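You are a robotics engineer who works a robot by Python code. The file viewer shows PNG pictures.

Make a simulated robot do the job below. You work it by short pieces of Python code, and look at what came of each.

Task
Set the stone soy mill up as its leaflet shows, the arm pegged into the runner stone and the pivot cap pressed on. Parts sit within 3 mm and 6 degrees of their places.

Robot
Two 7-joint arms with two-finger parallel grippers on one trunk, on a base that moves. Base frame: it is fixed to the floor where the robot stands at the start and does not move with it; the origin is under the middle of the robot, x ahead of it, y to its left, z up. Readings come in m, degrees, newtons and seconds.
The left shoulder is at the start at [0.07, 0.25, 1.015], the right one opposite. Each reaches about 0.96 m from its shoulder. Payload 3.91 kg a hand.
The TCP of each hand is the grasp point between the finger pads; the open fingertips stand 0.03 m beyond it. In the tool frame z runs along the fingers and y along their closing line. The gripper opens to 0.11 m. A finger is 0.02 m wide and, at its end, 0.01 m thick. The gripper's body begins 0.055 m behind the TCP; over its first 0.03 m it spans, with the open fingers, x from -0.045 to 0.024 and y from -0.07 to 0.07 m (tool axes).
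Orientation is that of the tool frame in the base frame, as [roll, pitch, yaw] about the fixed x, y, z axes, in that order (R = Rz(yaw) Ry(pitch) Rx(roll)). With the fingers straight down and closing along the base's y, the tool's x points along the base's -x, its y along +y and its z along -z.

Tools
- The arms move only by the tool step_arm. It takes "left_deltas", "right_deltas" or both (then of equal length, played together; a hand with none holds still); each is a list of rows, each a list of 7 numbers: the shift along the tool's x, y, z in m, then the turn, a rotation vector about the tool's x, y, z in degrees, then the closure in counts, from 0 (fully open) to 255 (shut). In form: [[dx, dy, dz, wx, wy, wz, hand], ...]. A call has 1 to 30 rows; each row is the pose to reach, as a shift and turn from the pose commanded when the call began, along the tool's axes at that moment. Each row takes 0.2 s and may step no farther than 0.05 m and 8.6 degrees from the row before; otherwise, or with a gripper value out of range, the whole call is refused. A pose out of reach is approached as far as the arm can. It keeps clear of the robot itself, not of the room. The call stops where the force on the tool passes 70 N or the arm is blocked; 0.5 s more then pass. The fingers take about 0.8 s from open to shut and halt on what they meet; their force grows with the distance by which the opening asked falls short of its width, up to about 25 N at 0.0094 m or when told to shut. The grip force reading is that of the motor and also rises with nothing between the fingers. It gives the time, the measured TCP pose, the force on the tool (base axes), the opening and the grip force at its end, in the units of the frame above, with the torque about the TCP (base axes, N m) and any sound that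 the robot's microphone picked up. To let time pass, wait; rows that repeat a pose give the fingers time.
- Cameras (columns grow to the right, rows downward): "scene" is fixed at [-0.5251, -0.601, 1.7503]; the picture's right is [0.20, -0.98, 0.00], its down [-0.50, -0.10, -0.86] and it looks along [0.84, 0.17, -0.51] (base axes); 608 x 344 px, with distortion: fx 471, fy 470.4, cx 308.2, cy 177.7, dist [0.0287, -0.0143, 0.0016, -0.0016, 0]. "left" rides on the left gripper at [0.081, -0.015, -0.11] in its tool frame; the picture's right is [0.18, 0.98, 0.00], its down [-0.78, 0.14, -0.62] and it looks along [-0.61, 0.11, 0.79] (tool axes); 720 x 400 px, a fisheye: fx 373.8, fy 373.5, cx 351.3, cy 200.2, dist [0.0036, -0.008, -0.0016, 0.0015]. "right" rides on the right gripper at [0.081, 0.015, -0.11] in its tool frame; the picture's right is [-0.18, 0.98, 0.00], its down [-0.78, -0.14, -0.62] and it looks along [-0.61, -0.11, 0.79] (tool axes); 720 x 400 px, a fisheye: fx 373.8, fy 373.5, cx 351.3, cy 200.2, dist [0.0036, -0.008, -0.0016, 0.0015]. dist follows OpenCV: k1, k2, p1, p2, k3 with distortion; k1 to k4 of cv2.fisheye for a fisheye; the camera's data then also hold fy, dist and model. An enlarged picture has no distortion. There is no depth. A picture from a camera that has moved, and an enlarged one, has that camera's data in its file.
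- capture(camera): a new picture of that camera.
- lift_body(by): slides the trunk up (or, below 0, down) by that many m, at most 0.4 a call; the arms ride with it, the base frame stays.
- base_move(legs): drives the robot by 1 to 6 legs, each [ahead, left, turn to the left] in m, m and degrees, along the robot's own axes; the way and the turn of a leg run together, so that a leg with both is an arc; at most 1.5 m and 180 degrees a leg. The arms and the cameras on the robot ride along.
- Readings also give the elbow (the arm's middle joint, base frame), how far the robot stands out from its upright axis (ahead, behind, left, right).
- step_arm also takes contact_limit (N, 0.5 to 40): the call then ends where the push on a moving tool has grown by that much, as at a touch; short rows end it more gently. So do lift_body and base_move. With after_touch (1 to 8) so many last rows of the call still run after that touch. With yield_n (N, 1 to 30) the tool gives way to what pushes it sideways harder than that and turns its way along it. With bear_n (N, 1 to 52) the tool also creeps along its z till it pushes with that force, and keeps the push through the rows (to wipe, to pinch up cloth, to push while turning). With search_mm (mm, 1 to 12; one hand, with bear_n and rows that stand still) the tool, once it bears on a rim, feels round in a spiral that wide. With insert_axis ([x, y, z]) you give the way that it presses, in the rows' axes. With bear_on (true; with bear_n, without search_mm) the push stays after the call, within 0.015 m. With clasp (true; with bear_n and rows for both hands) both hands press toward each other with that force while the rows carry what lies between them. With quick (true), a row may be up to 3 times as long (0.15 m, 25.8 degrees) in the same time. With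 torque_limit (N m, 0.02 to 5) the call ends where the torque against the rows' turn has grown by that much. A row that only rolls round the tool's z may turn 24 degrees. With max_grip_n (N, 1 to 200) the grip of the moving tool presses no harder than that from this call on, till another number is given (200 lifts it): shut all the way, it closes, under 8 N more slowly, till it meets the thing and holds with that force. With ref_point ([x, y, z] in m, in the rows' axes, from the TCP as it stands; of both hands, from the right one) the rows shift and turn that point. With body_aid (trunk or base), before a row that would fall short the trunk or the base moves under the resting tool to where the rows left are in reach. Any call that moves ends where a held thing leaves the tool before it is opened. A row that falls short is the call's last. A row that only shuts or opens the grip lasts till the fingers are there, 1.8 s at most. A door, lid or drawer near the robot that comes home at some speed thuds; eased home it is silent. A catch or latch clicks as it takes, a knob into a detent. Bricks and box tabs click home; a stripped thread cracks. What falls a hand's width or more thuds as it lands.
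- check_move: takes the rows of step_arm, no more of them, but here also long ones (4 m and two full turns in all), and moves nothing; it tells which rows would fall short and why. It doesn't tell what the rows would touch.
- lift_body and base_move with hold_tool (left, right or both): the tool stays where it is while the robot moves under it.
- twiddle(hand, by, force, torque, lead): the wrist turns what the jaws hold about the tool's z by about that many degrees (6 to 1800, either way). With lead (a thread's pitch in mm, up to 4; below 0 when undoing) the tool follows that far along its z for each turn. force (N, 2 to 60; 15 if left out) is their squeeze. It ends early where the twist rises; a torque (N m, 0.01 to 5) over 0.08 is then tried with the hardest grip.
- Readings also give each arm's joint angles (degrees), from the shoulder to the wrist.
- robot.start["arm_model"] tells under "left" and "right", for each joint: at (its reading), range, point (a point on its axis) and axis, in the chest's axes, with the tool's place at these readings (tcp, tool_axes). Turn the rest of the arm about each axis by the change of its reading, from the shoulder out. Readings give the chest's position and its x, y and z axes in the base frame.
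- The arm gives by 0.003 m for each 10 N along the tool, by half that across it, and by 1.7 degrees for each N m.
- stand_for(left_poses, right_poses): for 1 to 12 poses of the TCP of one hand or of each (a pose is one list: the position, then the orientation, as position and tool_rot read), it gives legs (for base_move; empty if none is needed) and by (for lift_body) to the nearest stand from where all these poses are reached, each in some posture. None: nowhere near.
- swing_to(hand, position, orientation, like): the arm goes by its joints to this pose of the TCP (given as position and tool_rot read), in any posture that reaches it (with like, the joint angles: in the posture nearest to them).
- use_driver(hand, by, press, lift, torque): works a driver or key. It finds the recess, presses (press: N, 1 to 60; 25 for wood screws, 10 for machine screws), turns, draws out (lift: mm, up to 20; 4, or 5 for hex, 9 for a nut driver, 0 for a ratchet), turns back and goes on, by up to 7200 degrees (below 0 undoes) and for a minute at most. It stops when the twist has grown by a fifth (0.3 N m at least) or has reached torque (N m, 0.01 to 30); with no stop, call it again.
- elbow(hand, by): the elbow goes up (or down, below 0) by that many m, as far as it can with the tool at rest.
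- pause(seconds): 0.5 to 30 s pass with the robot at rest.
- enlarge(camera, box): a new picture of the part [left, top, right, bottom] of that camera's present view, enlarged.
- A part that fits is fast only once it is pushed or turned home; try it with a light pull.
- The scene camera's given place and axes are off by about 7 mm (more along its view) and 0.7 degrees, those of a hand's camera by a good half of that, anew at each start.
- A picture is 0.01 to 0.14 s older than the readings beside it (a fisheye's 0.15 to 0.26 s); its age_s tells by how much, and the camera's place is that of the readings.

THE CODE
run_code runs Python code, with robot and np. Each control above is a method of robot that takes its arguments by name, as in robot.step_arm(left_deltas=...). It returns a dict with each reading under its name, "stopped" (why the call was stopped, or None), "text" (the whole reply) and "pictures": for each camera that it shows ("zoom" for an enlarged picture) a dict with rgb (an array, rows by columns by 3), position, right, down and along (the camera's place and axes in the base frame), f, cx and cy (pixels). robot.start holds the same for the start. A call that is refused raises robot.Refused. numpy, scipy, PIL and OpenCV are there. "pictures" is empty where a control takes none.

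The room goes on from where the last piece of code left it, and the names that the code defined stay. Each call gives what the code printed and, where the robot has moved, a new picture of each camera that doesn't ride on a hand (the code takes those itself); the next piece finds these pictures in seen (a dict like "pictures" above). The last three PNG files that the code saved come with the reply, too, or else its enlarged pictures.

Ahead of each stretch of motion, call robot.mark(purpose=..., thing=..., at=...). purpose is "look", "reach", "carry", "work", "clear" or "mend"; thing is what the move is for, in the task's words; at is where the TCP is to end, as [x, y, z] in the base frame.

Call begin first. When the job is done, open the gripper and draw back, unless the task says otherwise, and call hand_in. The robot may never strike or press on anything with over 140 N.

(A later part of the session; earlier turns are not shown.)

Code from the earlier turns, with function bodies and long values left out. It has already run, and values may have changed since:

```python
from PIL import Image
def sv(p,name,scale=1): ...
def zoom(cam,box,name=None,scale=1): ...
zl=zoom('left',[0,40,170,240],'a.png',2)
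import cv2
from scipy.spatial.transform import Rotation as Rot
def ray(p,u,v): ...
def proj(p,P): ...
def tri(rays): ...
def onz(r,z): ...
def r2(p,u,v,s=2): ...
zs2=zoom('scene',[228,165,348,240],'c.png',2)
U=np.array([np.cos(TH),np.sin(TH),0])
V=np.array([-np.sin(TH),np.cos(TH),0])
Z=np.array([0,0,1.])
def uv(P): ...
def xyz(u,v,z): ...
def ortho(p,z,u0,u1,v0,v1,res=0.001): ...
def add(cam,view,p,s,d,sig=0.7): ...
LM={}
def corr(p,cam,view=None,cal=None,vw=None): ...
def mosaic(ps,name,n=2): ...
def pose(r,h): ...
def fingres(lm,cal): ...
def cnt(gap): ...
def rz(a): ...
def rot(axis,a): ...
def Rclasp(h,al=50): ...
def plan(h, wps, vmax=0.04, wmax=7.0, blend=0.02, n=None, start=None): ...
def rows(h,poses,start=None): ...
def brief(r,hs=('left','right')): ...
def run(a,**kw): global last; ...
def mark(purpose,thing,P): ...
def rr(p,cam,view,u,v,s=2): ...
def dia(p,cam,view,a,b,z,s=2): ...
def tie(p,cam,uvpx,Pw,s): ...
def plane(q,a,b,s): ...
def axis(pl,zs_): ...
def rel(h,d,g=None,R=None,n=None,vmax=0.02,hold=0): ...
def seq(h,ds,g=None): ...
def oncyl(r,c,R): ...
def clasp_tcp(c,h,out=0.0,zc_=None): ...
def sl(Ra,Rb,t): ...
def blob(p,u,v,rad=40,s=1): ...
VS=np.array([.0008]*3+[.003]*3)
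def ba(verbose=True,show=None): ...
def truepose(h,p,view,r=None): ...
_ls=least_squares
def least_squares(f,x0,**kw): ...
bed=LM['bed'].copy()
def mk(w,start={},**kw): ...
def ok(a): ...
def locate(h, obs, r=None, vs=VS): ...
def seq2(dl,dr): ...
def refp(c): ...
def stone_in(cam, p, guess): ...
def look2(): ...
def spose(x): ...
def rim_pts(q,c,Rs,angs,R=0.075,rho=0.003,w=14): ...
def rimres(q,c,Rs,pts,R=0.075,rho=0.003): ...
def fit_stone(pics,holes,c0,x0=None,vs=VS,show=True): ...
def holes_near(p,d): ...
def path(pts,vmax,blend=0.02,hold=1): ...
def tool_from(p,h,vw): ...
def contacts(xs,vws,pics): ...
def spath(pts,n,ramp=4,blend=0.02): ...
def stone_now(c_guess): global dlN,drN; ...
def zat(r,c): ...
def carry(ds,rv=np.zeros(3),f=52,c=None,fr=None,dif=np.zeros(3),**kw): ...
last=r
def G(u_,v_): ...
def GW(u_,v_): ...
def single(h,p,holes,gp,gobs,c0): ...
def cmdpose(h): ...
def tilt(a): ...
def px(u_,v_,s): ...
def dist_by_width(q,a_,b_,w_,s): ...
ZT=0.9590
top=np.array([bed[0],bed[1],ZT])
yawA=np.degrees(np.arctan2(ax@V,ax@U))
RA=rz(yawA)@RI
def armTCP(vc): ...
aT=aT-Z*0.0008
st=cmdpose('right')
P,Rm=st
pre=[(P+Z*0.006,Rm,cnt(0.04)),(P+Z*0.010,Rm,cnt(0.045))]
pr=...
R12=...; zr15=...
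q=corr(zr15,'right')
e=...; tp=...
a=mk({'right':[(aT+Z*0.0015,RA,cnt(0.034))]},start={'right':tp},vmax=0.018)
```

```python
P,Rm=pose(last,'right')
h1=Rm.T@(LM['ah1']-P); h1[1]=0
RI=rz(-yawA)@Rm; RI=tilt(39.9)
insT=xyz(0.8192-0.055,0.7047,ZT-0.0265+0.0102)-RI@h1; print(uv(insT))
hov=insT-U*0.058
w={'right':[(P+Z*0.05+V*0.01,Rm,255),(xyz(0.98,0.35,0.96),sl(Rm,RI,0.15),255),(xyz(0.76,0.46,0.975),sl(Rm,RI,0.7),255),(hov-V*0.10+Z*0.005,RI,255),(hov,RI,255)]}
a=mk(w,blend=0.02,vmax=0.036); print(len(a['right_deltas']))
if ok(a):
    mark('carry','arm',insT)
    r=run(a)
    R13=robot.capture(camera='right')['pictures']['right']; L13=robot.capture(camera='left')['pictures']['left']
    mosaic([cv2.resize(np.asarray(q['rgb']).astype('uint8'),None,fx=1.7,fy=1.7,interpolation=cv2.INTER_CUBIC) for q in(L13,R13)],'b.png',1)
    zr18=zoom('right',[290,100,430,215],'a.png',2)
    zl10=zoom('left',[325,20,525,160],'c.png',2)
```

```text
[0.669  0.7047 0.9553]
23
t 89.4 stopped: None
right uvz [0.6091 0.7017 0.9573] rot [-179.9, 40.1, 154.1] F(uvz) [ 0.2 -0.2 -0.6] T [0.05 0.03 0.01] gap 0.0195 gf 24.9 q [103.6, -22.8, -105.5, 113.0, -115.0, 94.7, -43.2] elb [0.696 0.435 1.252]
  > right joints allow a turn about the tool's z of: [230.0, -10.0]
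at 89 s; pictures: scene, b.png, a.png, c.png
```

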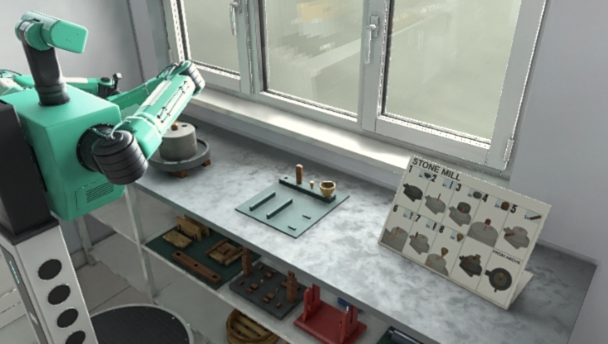

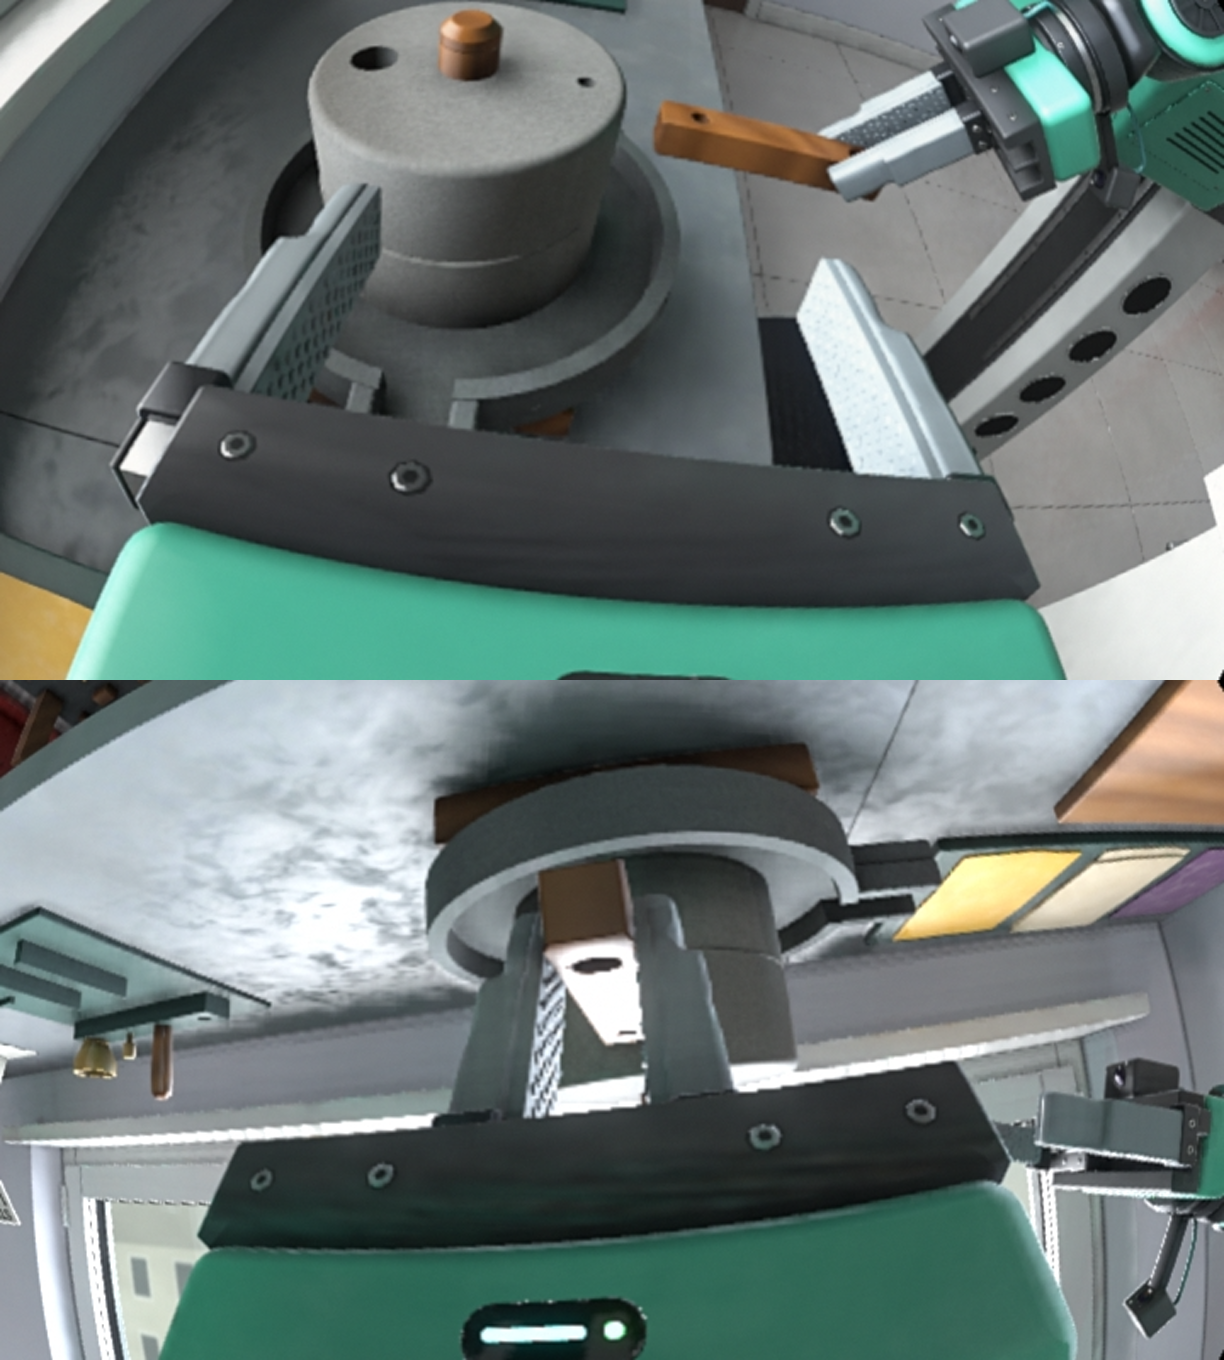

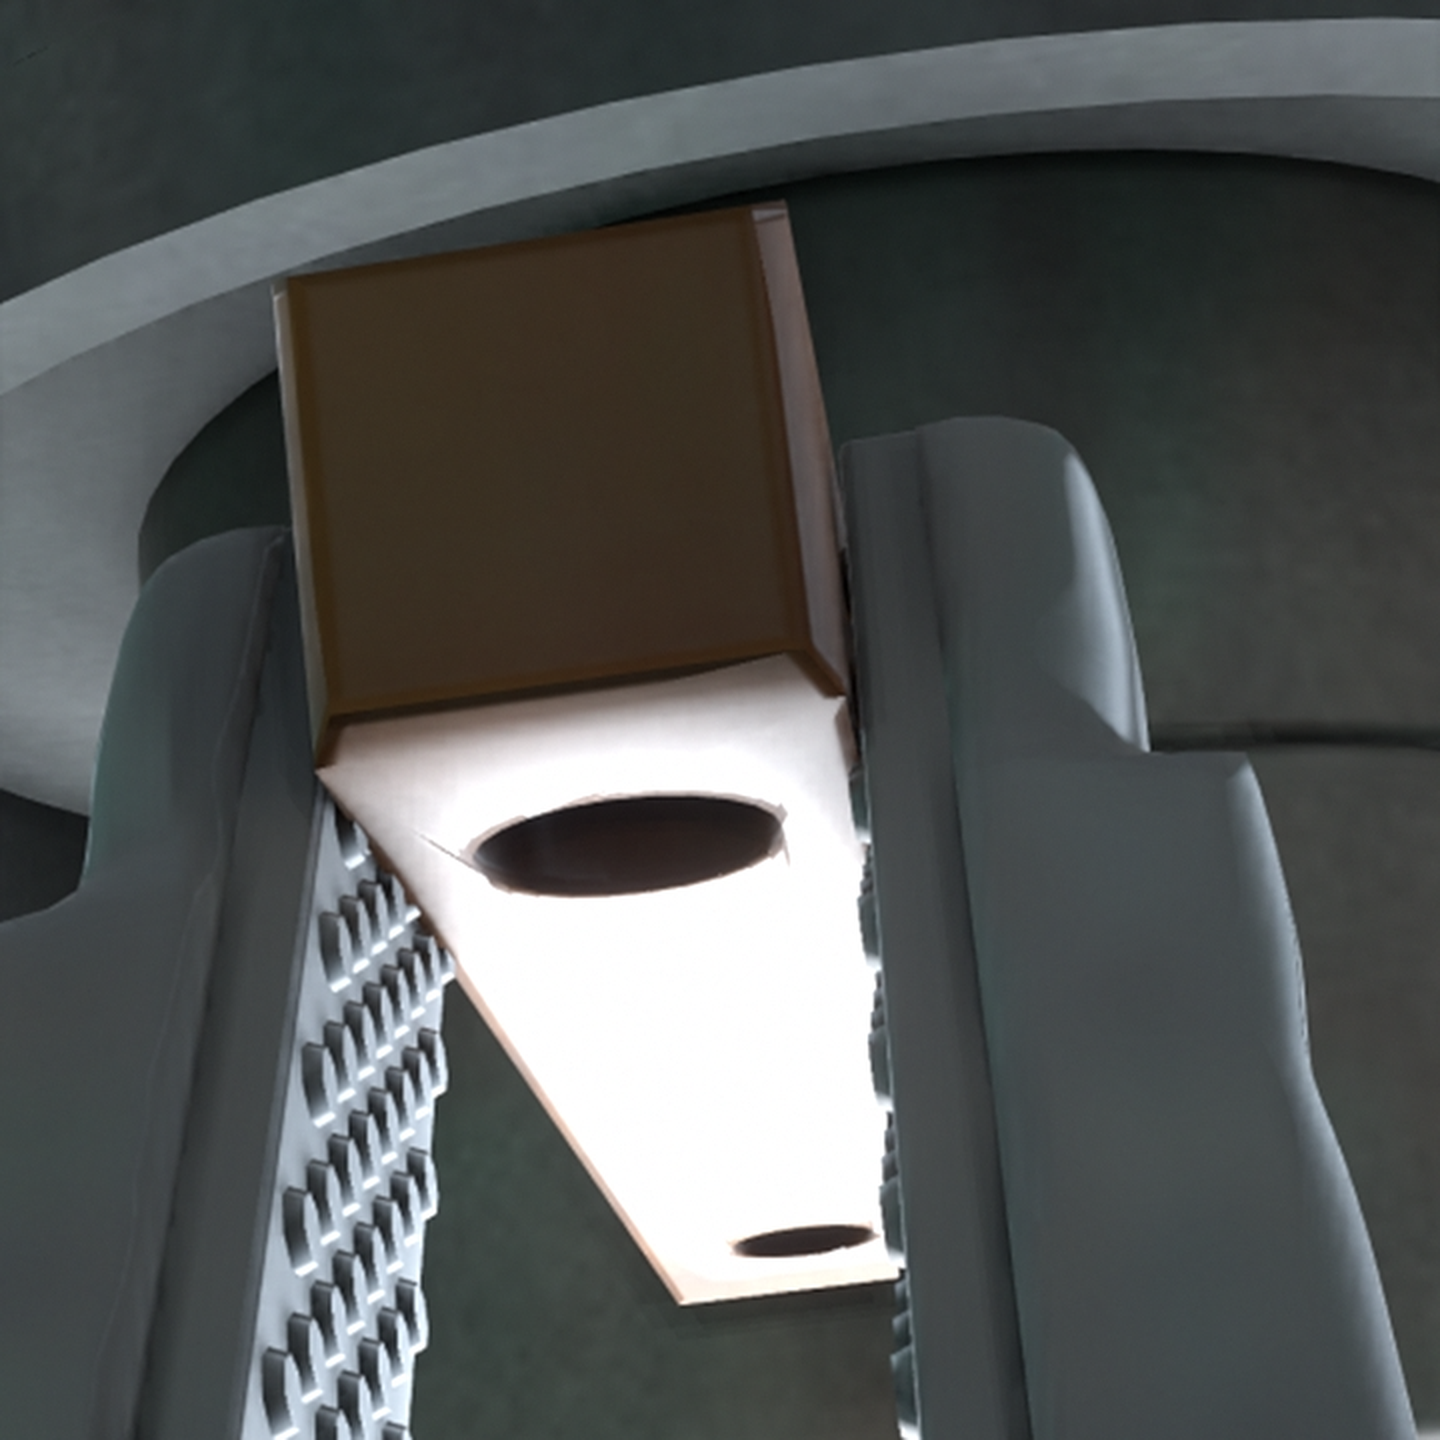

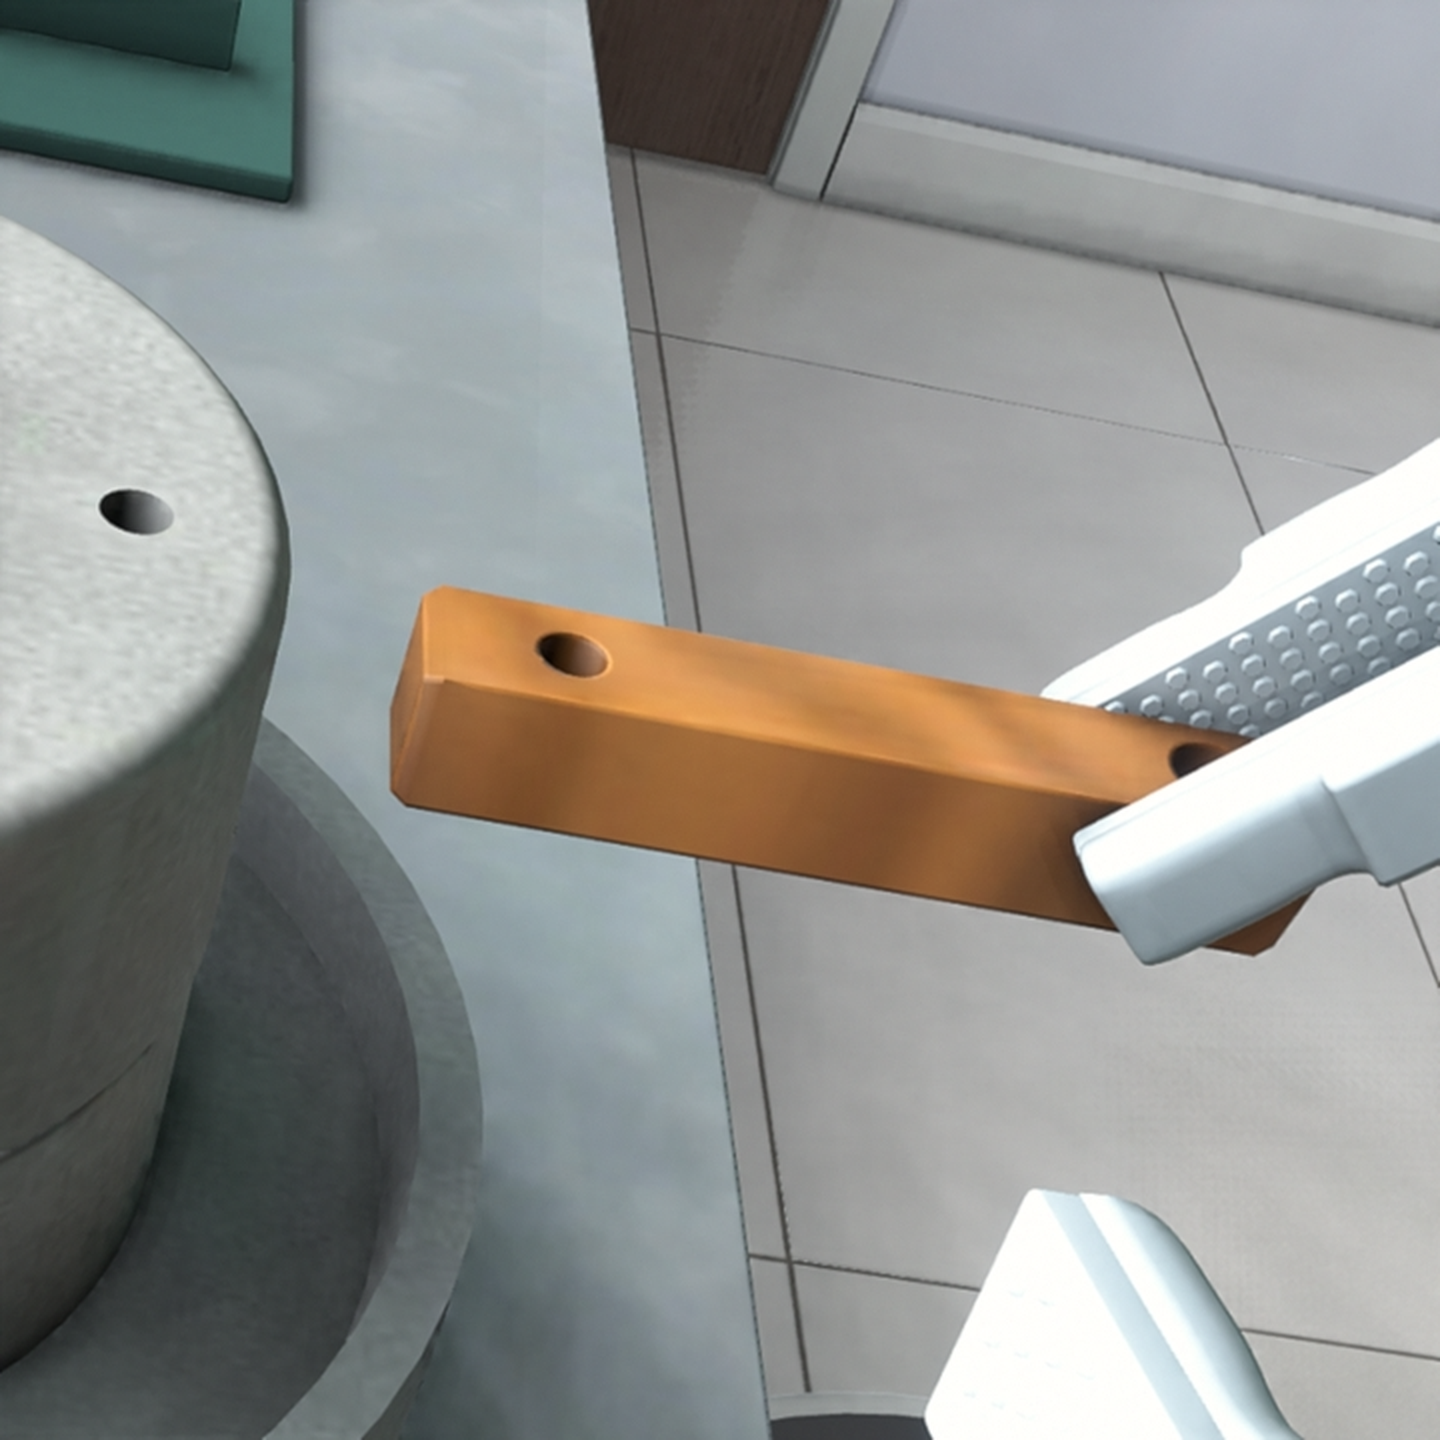

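```python
zr19=zoom('right',[340,190,400,250]); im=np.asarray(zr19['rgb']).astype(float)
Image.fromarray(np.clip((im-25)*4,0,255).astype('uint8')).resize((1080,1080),Image.LANCZOS).save('a.png')
zs6=zoom('scene',[140,112,215,172],'b.png',2)
zr20=zoom('right',[385,95,495,235]); im=np.asarray(zr20['rgb']).astype(float)
Image.fromarray(np.clip((im-10)*2,0,255).astype('uint8')).resize((1080,1080),Image.LANCZOS).save('c.png')
```

```text
at 89 s; pictures: a.png, b.png, c.png
```

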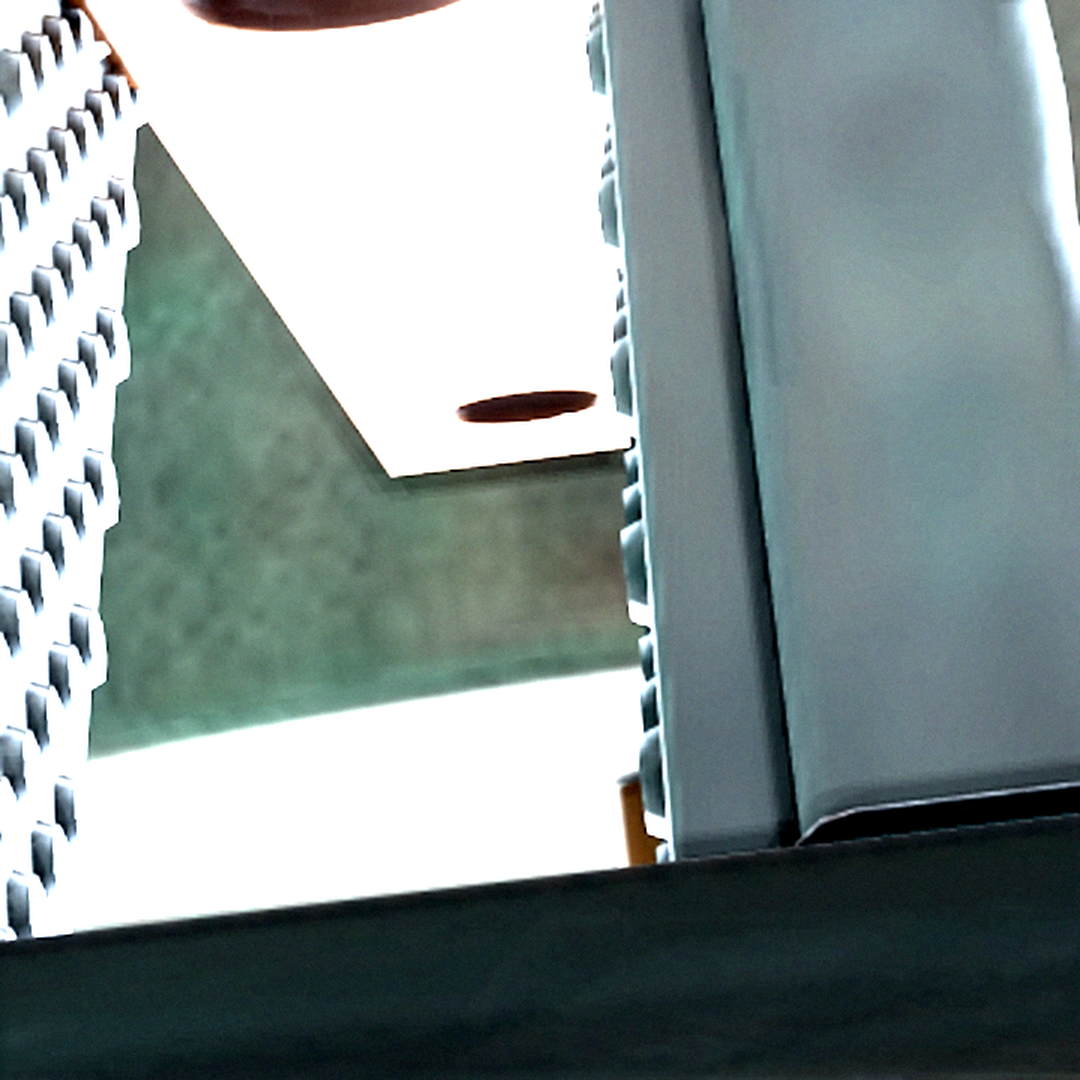

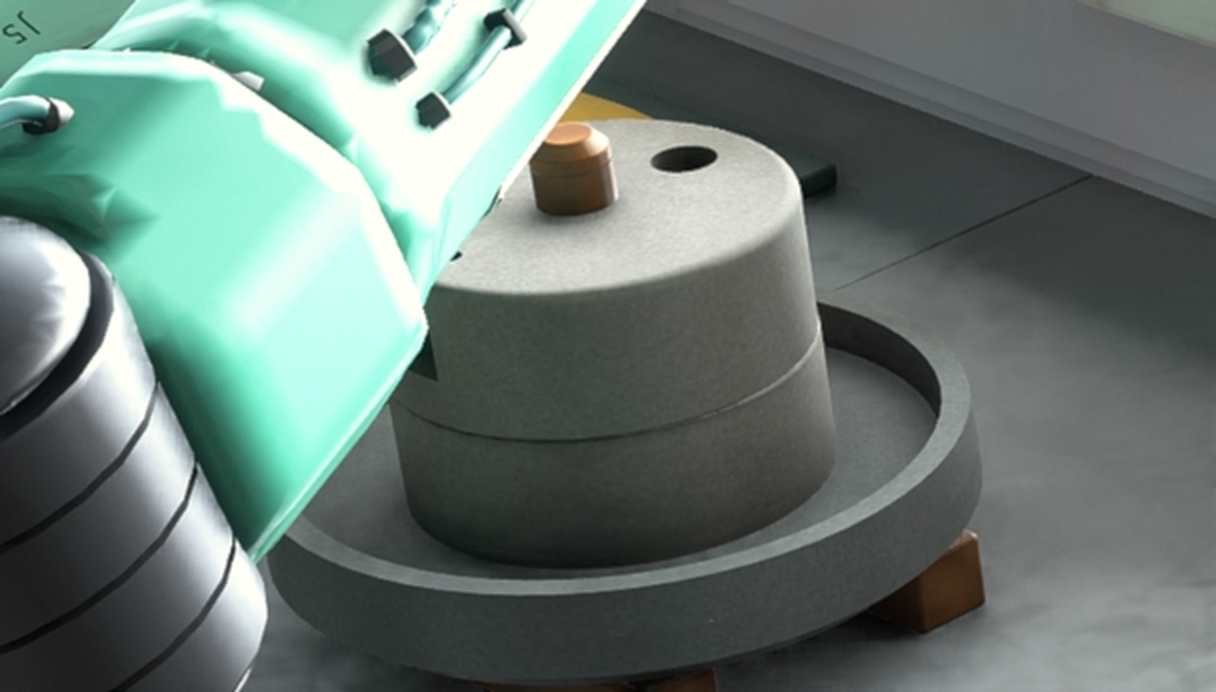

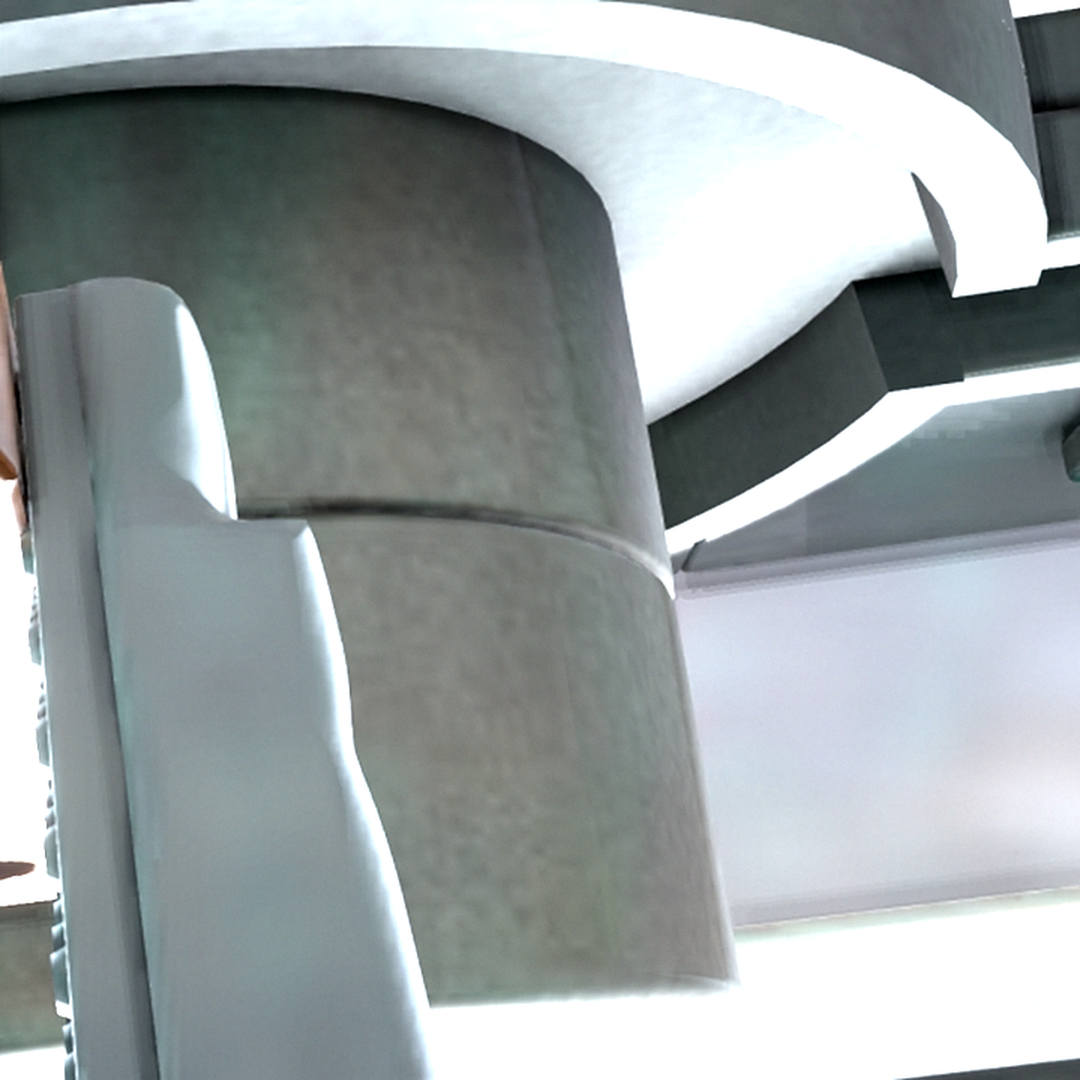

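```python
def crop(p,c,r,k=10,gain=1.0):
    im=np.asarray(p['rgb']).astype('float32'); x0,y0=int(c[0]-r),int(c[1]-r)
    out=cv2.resize(im[y0:y0+2*r,x0:x0+2*r],None,fx=k,fy=k,interpolation=cv2.INTER_CUBIC)
    return np.clip(out*gain,0,255).astype('uint8'),(x0,y0)
c1,o1=crop(zl,(458,254),40,9,1.8); c2,o2=crop(zs2,(153,188),40,9,1.8); print(o1,o2)
mosaic([c1,c2],'a.png')
zl11=zoom('left',[190,0,380,180],'b.png',2)
```

```text
(418, 214) (113, 148)
at 89 s; pictures: a.png, b.png
```

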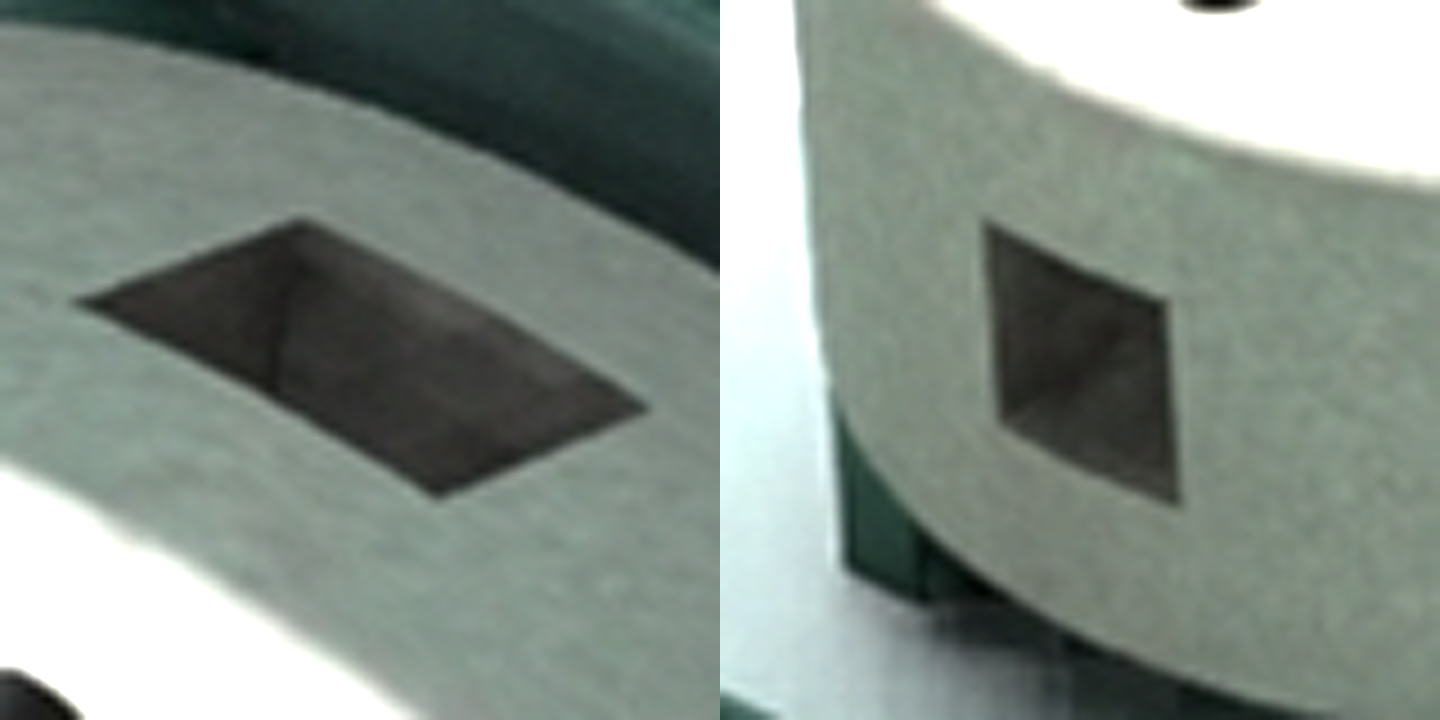

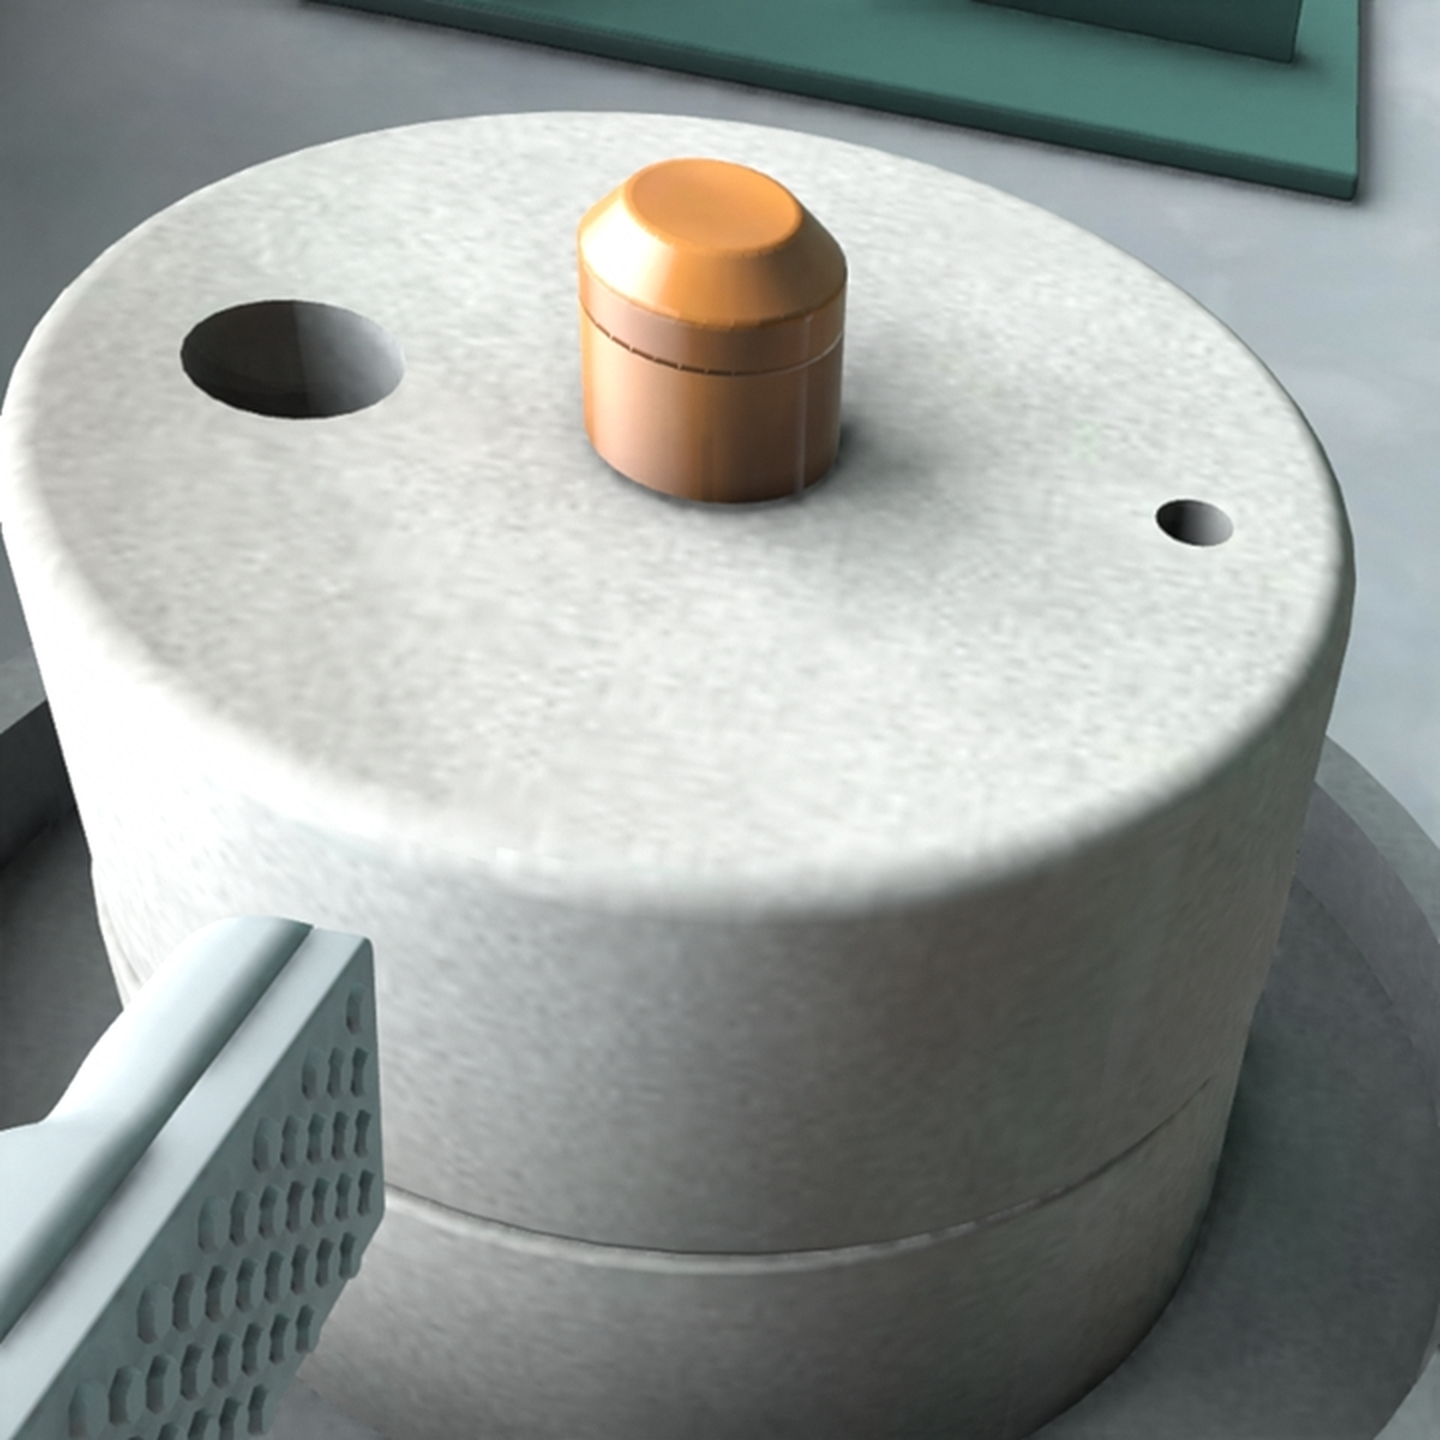

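```python
def cp(o,u_,v_,k=9): return (o[0]+(u_+.5)/k-.5,o[1]+(v_+.5)/k-.5)
qa=corr(zl,'left','L0'); qb=corr(zs2,'scene')
scR=LM['sc']
for a_,b_ in[((72,303),(1168,300)),((302,215),(1182,509)),((654,409),(1001,421)),((440,500),(984,216))]:
    ra=ray(qa,*cp(o1,*a_)); rb=ray(qb,*cp(o2,b_[0]-720,b_[1])); T,e=tri([ra,rb])
    print(np.round(uv(T-scR)*1000,1),e,np.round(uv(oncyl(ra,scR,0.075)-scR)*1000,1),np.round(uv(oncyl(rb,scR,0.075)-scR)*1000,1))
print('scene ph',uv(onz(r2(qb,338,292),scR[2])-scR),'bottom',uv(oncyl(r2(qb,330,447),scR,0.075)-scR))
def line_res(q,p_,A_,d_):
    o,d=ray(q,*p_); n=np.cross(d,d_); n/=np.linalg.norm(n); return (A_-o)@n
def tang(q,p_,c,R):
    o,d=ray(q,*p_); n=np.cross(d,Z); n/=np.linalg.norm(n); return abs((c-o)@n)-R
def circ(q,p_,c,R):
    P_=onz(ray(q,*p_),c[2]); o,d=ray(q,*p_); return (np.linalg.norm((P_-c)[:2])-R)*abs(d[2])
def res(x):
    vl,vr=x[:6],x[6:12]; A0_=x[12:15]; Ra=Rot.from_rotvec(x[15:18]).as_matrix()@np.array([U,V,Z]).T; w_,h_,yaw,zt=x[18:22]
    top=np.array([bed[0],bed[1],zt]); e=rz(np.degrees(yaw))@U
    l10=corr(zl10,'left',vw=vl); l11=corr(zl11,'left',vw=vl); r18=corr(zr18,'right',vw=vr); r19=corr(zr19,'right',vw=vr); r20=corr(zr20,'right',vw=vr)
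    out=[vl/VS,vr/VS,[(zt-bed[2]-0.0540)/0.0005],[x[15:18]@U/0.005]]
    out+=[(proj(l10,top-e*0.055)-px(136,512,2))/0.6,(proj(l11,top-e*0.055)-px(1194,523,2))/0.6,(proj(l11,top+e*0.046)-px(293,358,2))/1.0]
    out+=[[tang(l11,px(*p_,2),bed,0.0138)/0.0003 for p_ in[(581,320),(845,320)]],[circ(l11,px(*p_,2),bed,0.075)/0.0004 for p_ in[(390,1190),(560,1236),(750,1254),(950,1228),(1100,1168)]]]
    out+=[[tang(l11,px(*p_,2),bed,0.075)/0.0004 for p_ in[(40,670),(1326,736)]]]
    out+=[(proj(l10,A0_)-px(573,655,2))/0.6,(proj(r18,A0_)-px(803,1240,2))/0.8,(proj(r18,A0_-Ra[:,0]*0.0884)-px(629,846,2))/2]
    for p_,y_,z_ in[((445,681),.5,0),((1122,805),.5,0),((445,586),-.5,0),((1240,735),-.5,0),((408,806),.5,-1),((1255,955),.5,-1)]:
        out.append([line_res(l10,px(*p_,2),A0_+Ra@np.array([0,y_*w_,z_*h_]),Ra[:,0])/0.0002])
    for p_,y_,z_ in[((320,772),-.5,0),((681,1303),-.5,0),((845,697),.5,0),((787,204),.5,-1),((273,282),-.5,-1)]:
        out.append([line_res(r18,px(*p_,2),A0_+Ra@np.array([0,y_*w_,z_*h_]),Ra[:,0])/0.0003])
    out+=[[tang(r20,px(*p_,1.5),bed,0.075)/0.0003 for p_ in[(735,975),(682,650),(640,390)]],[tang(r18,px(139,555,2),bed,0.075)/0.0004],[tang(r19,px(622,800,1.5),bed,0.0138)/0.0003]]
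    out+=[[circ(r20,px(*p_,1.5),bed,0.075)/0.0004 for p_ in[(245,511),(400,508),(520,524)]]]
    return np.concatenate([np.atleast_1d(o) for o in out])
P,Rm=pose(last,'right')
s=_ls(res,np.r_[np.zeros(12),P+Rm@h1,0,0,0,0.02,0.02,0,ZT],x_scale=0.001,method='lm'); x=s.x
sd=np.sqrt(np.diag(np.linalg.inv(s.jac.T@s.jac)))
print(np.round(s.fun,1))
print('small hole',uv(x[12:15]),'rel top',uv(x[12:15]-[bed[0],bed[1],x[21]]),sd[12:15],'rot uvz',uv(np.degrees(x[15:18])),np.degrees(sd[15:18]),'w,h',x[18:20],'stone yaw',np.degrees(x[20]),'zt',x[21]); print('by reading',uv(P+Rm@h1))
```

```text
[-74.1 -10.8 -16.2] [0.1, 0.1] [-74.2 -10.7 -16.2] [-74.2 -10.9 -16. ]
[-74.3 -10.9 -36.5] [0.0, 0.0] [-74.2 -11.  -36.7] [-74.2 -10.8 -36.6]
[-74.2   9.7 -36.5] [0.2, 0.2] [-74.4   9.7 -36.6] [-74.4   9.3 -36.1]
[-74.3   9.7 -16.3] [0.1, 0.1] [-74.4   9.8 -16.4] [-74.4   9.5 -16. ]
scene ph [-0.0542  0.0001  0.    ] bottom [-0.0743 -0.0104 -0.0539]
[ 0.5  1.1 -2.8  1.   0.6 -1.3 -2.6  0.4  0.1  0.8 -4.3  0.1  1.2  0.1
  0.1  0.2  0.2 -0.1  0.1  0.3  0.   1.1 -0.3 -2.  -1.9 -1.4 -0.8 -0.2
  0.2 -0.  -0.7  1.3 -2.9  0.1  1.7  2.   0.4  1.1 -0.8  1.4 -1.7  1.2
 -0.6 -0.1  0.2  1.1 -2.5 -0.8  0.8 -2.2 -4.2  3.   2.8  1.1]
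small hole [0.7052 0.6973 0.9464] rel top [-0.114  -0.0076 -0.0128] [0.0002 0.0002 0.0003] rot uvz [ 0.0151  0.3398 -1.0951] [0.2394 0.1733 0.1369] w,h [0.0202 0.0197] stone yaw 0.39239104333285907 zt 0.9592598816189156
by reading [0.7044 0.7018 0.945 ]
at 89 s; pictures: none, as the robot has not moved
```

```python
def overlay(p,q,pts,name,scale=2,circles=()):
    im=cv2.resize(np.asarray(p['rgb']).astype('uint8'),None,fx=scale,fy=scale,interpolation=cv2.INTER_CUBIC).copy()
    for Pw in pts:
        u_,v_=(proj(q,Pw)+.5)*scale-.5
        if abs(u_)<5000 and abs(v_)<5000: cv2.circle(im,(int(round(u_)),int(round(v_))),4,(255,0,0),1)
    for c,R_ in circles:
        for t in np.radians(np.arange(0,360,3)):
            u_,v_=(proj(q,c+R_*(U*np.cos(t)+V*np.sin(t)))+.5)*scale-.5
            if abs(u_)<5000 and abs(v_)<5000: cv2.circle(im,(int(round(u_)),int(round(v_))),1,(255,255,0),-1)
    Image.fromarray(im).save(name)
zr21=zoom('right',[240,30,540,250])
pts=[LM[k] for k in('hand','peg','fun','rc1','rc2','rh','tc2','f1','f2','sp')]
overlay(zr21,corr(zr21,'right'),pts,'a.png',2,[(bed,0.075),(top,0.075),(top,0.0138)])
overlay(R13,corr(R13,'right'),pts,'b.png',2,[(bed,0.075)])
overlay(zl11,corr(zl11,'left'),pts+[top-U*0.055,top+U*0.046],'c.png',2,[(bed,0.075),(top,0.0138),(top-Z*0.003,0.075)])
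```

```text
at 89 s; pictures: a.png, b.png, c.png
```

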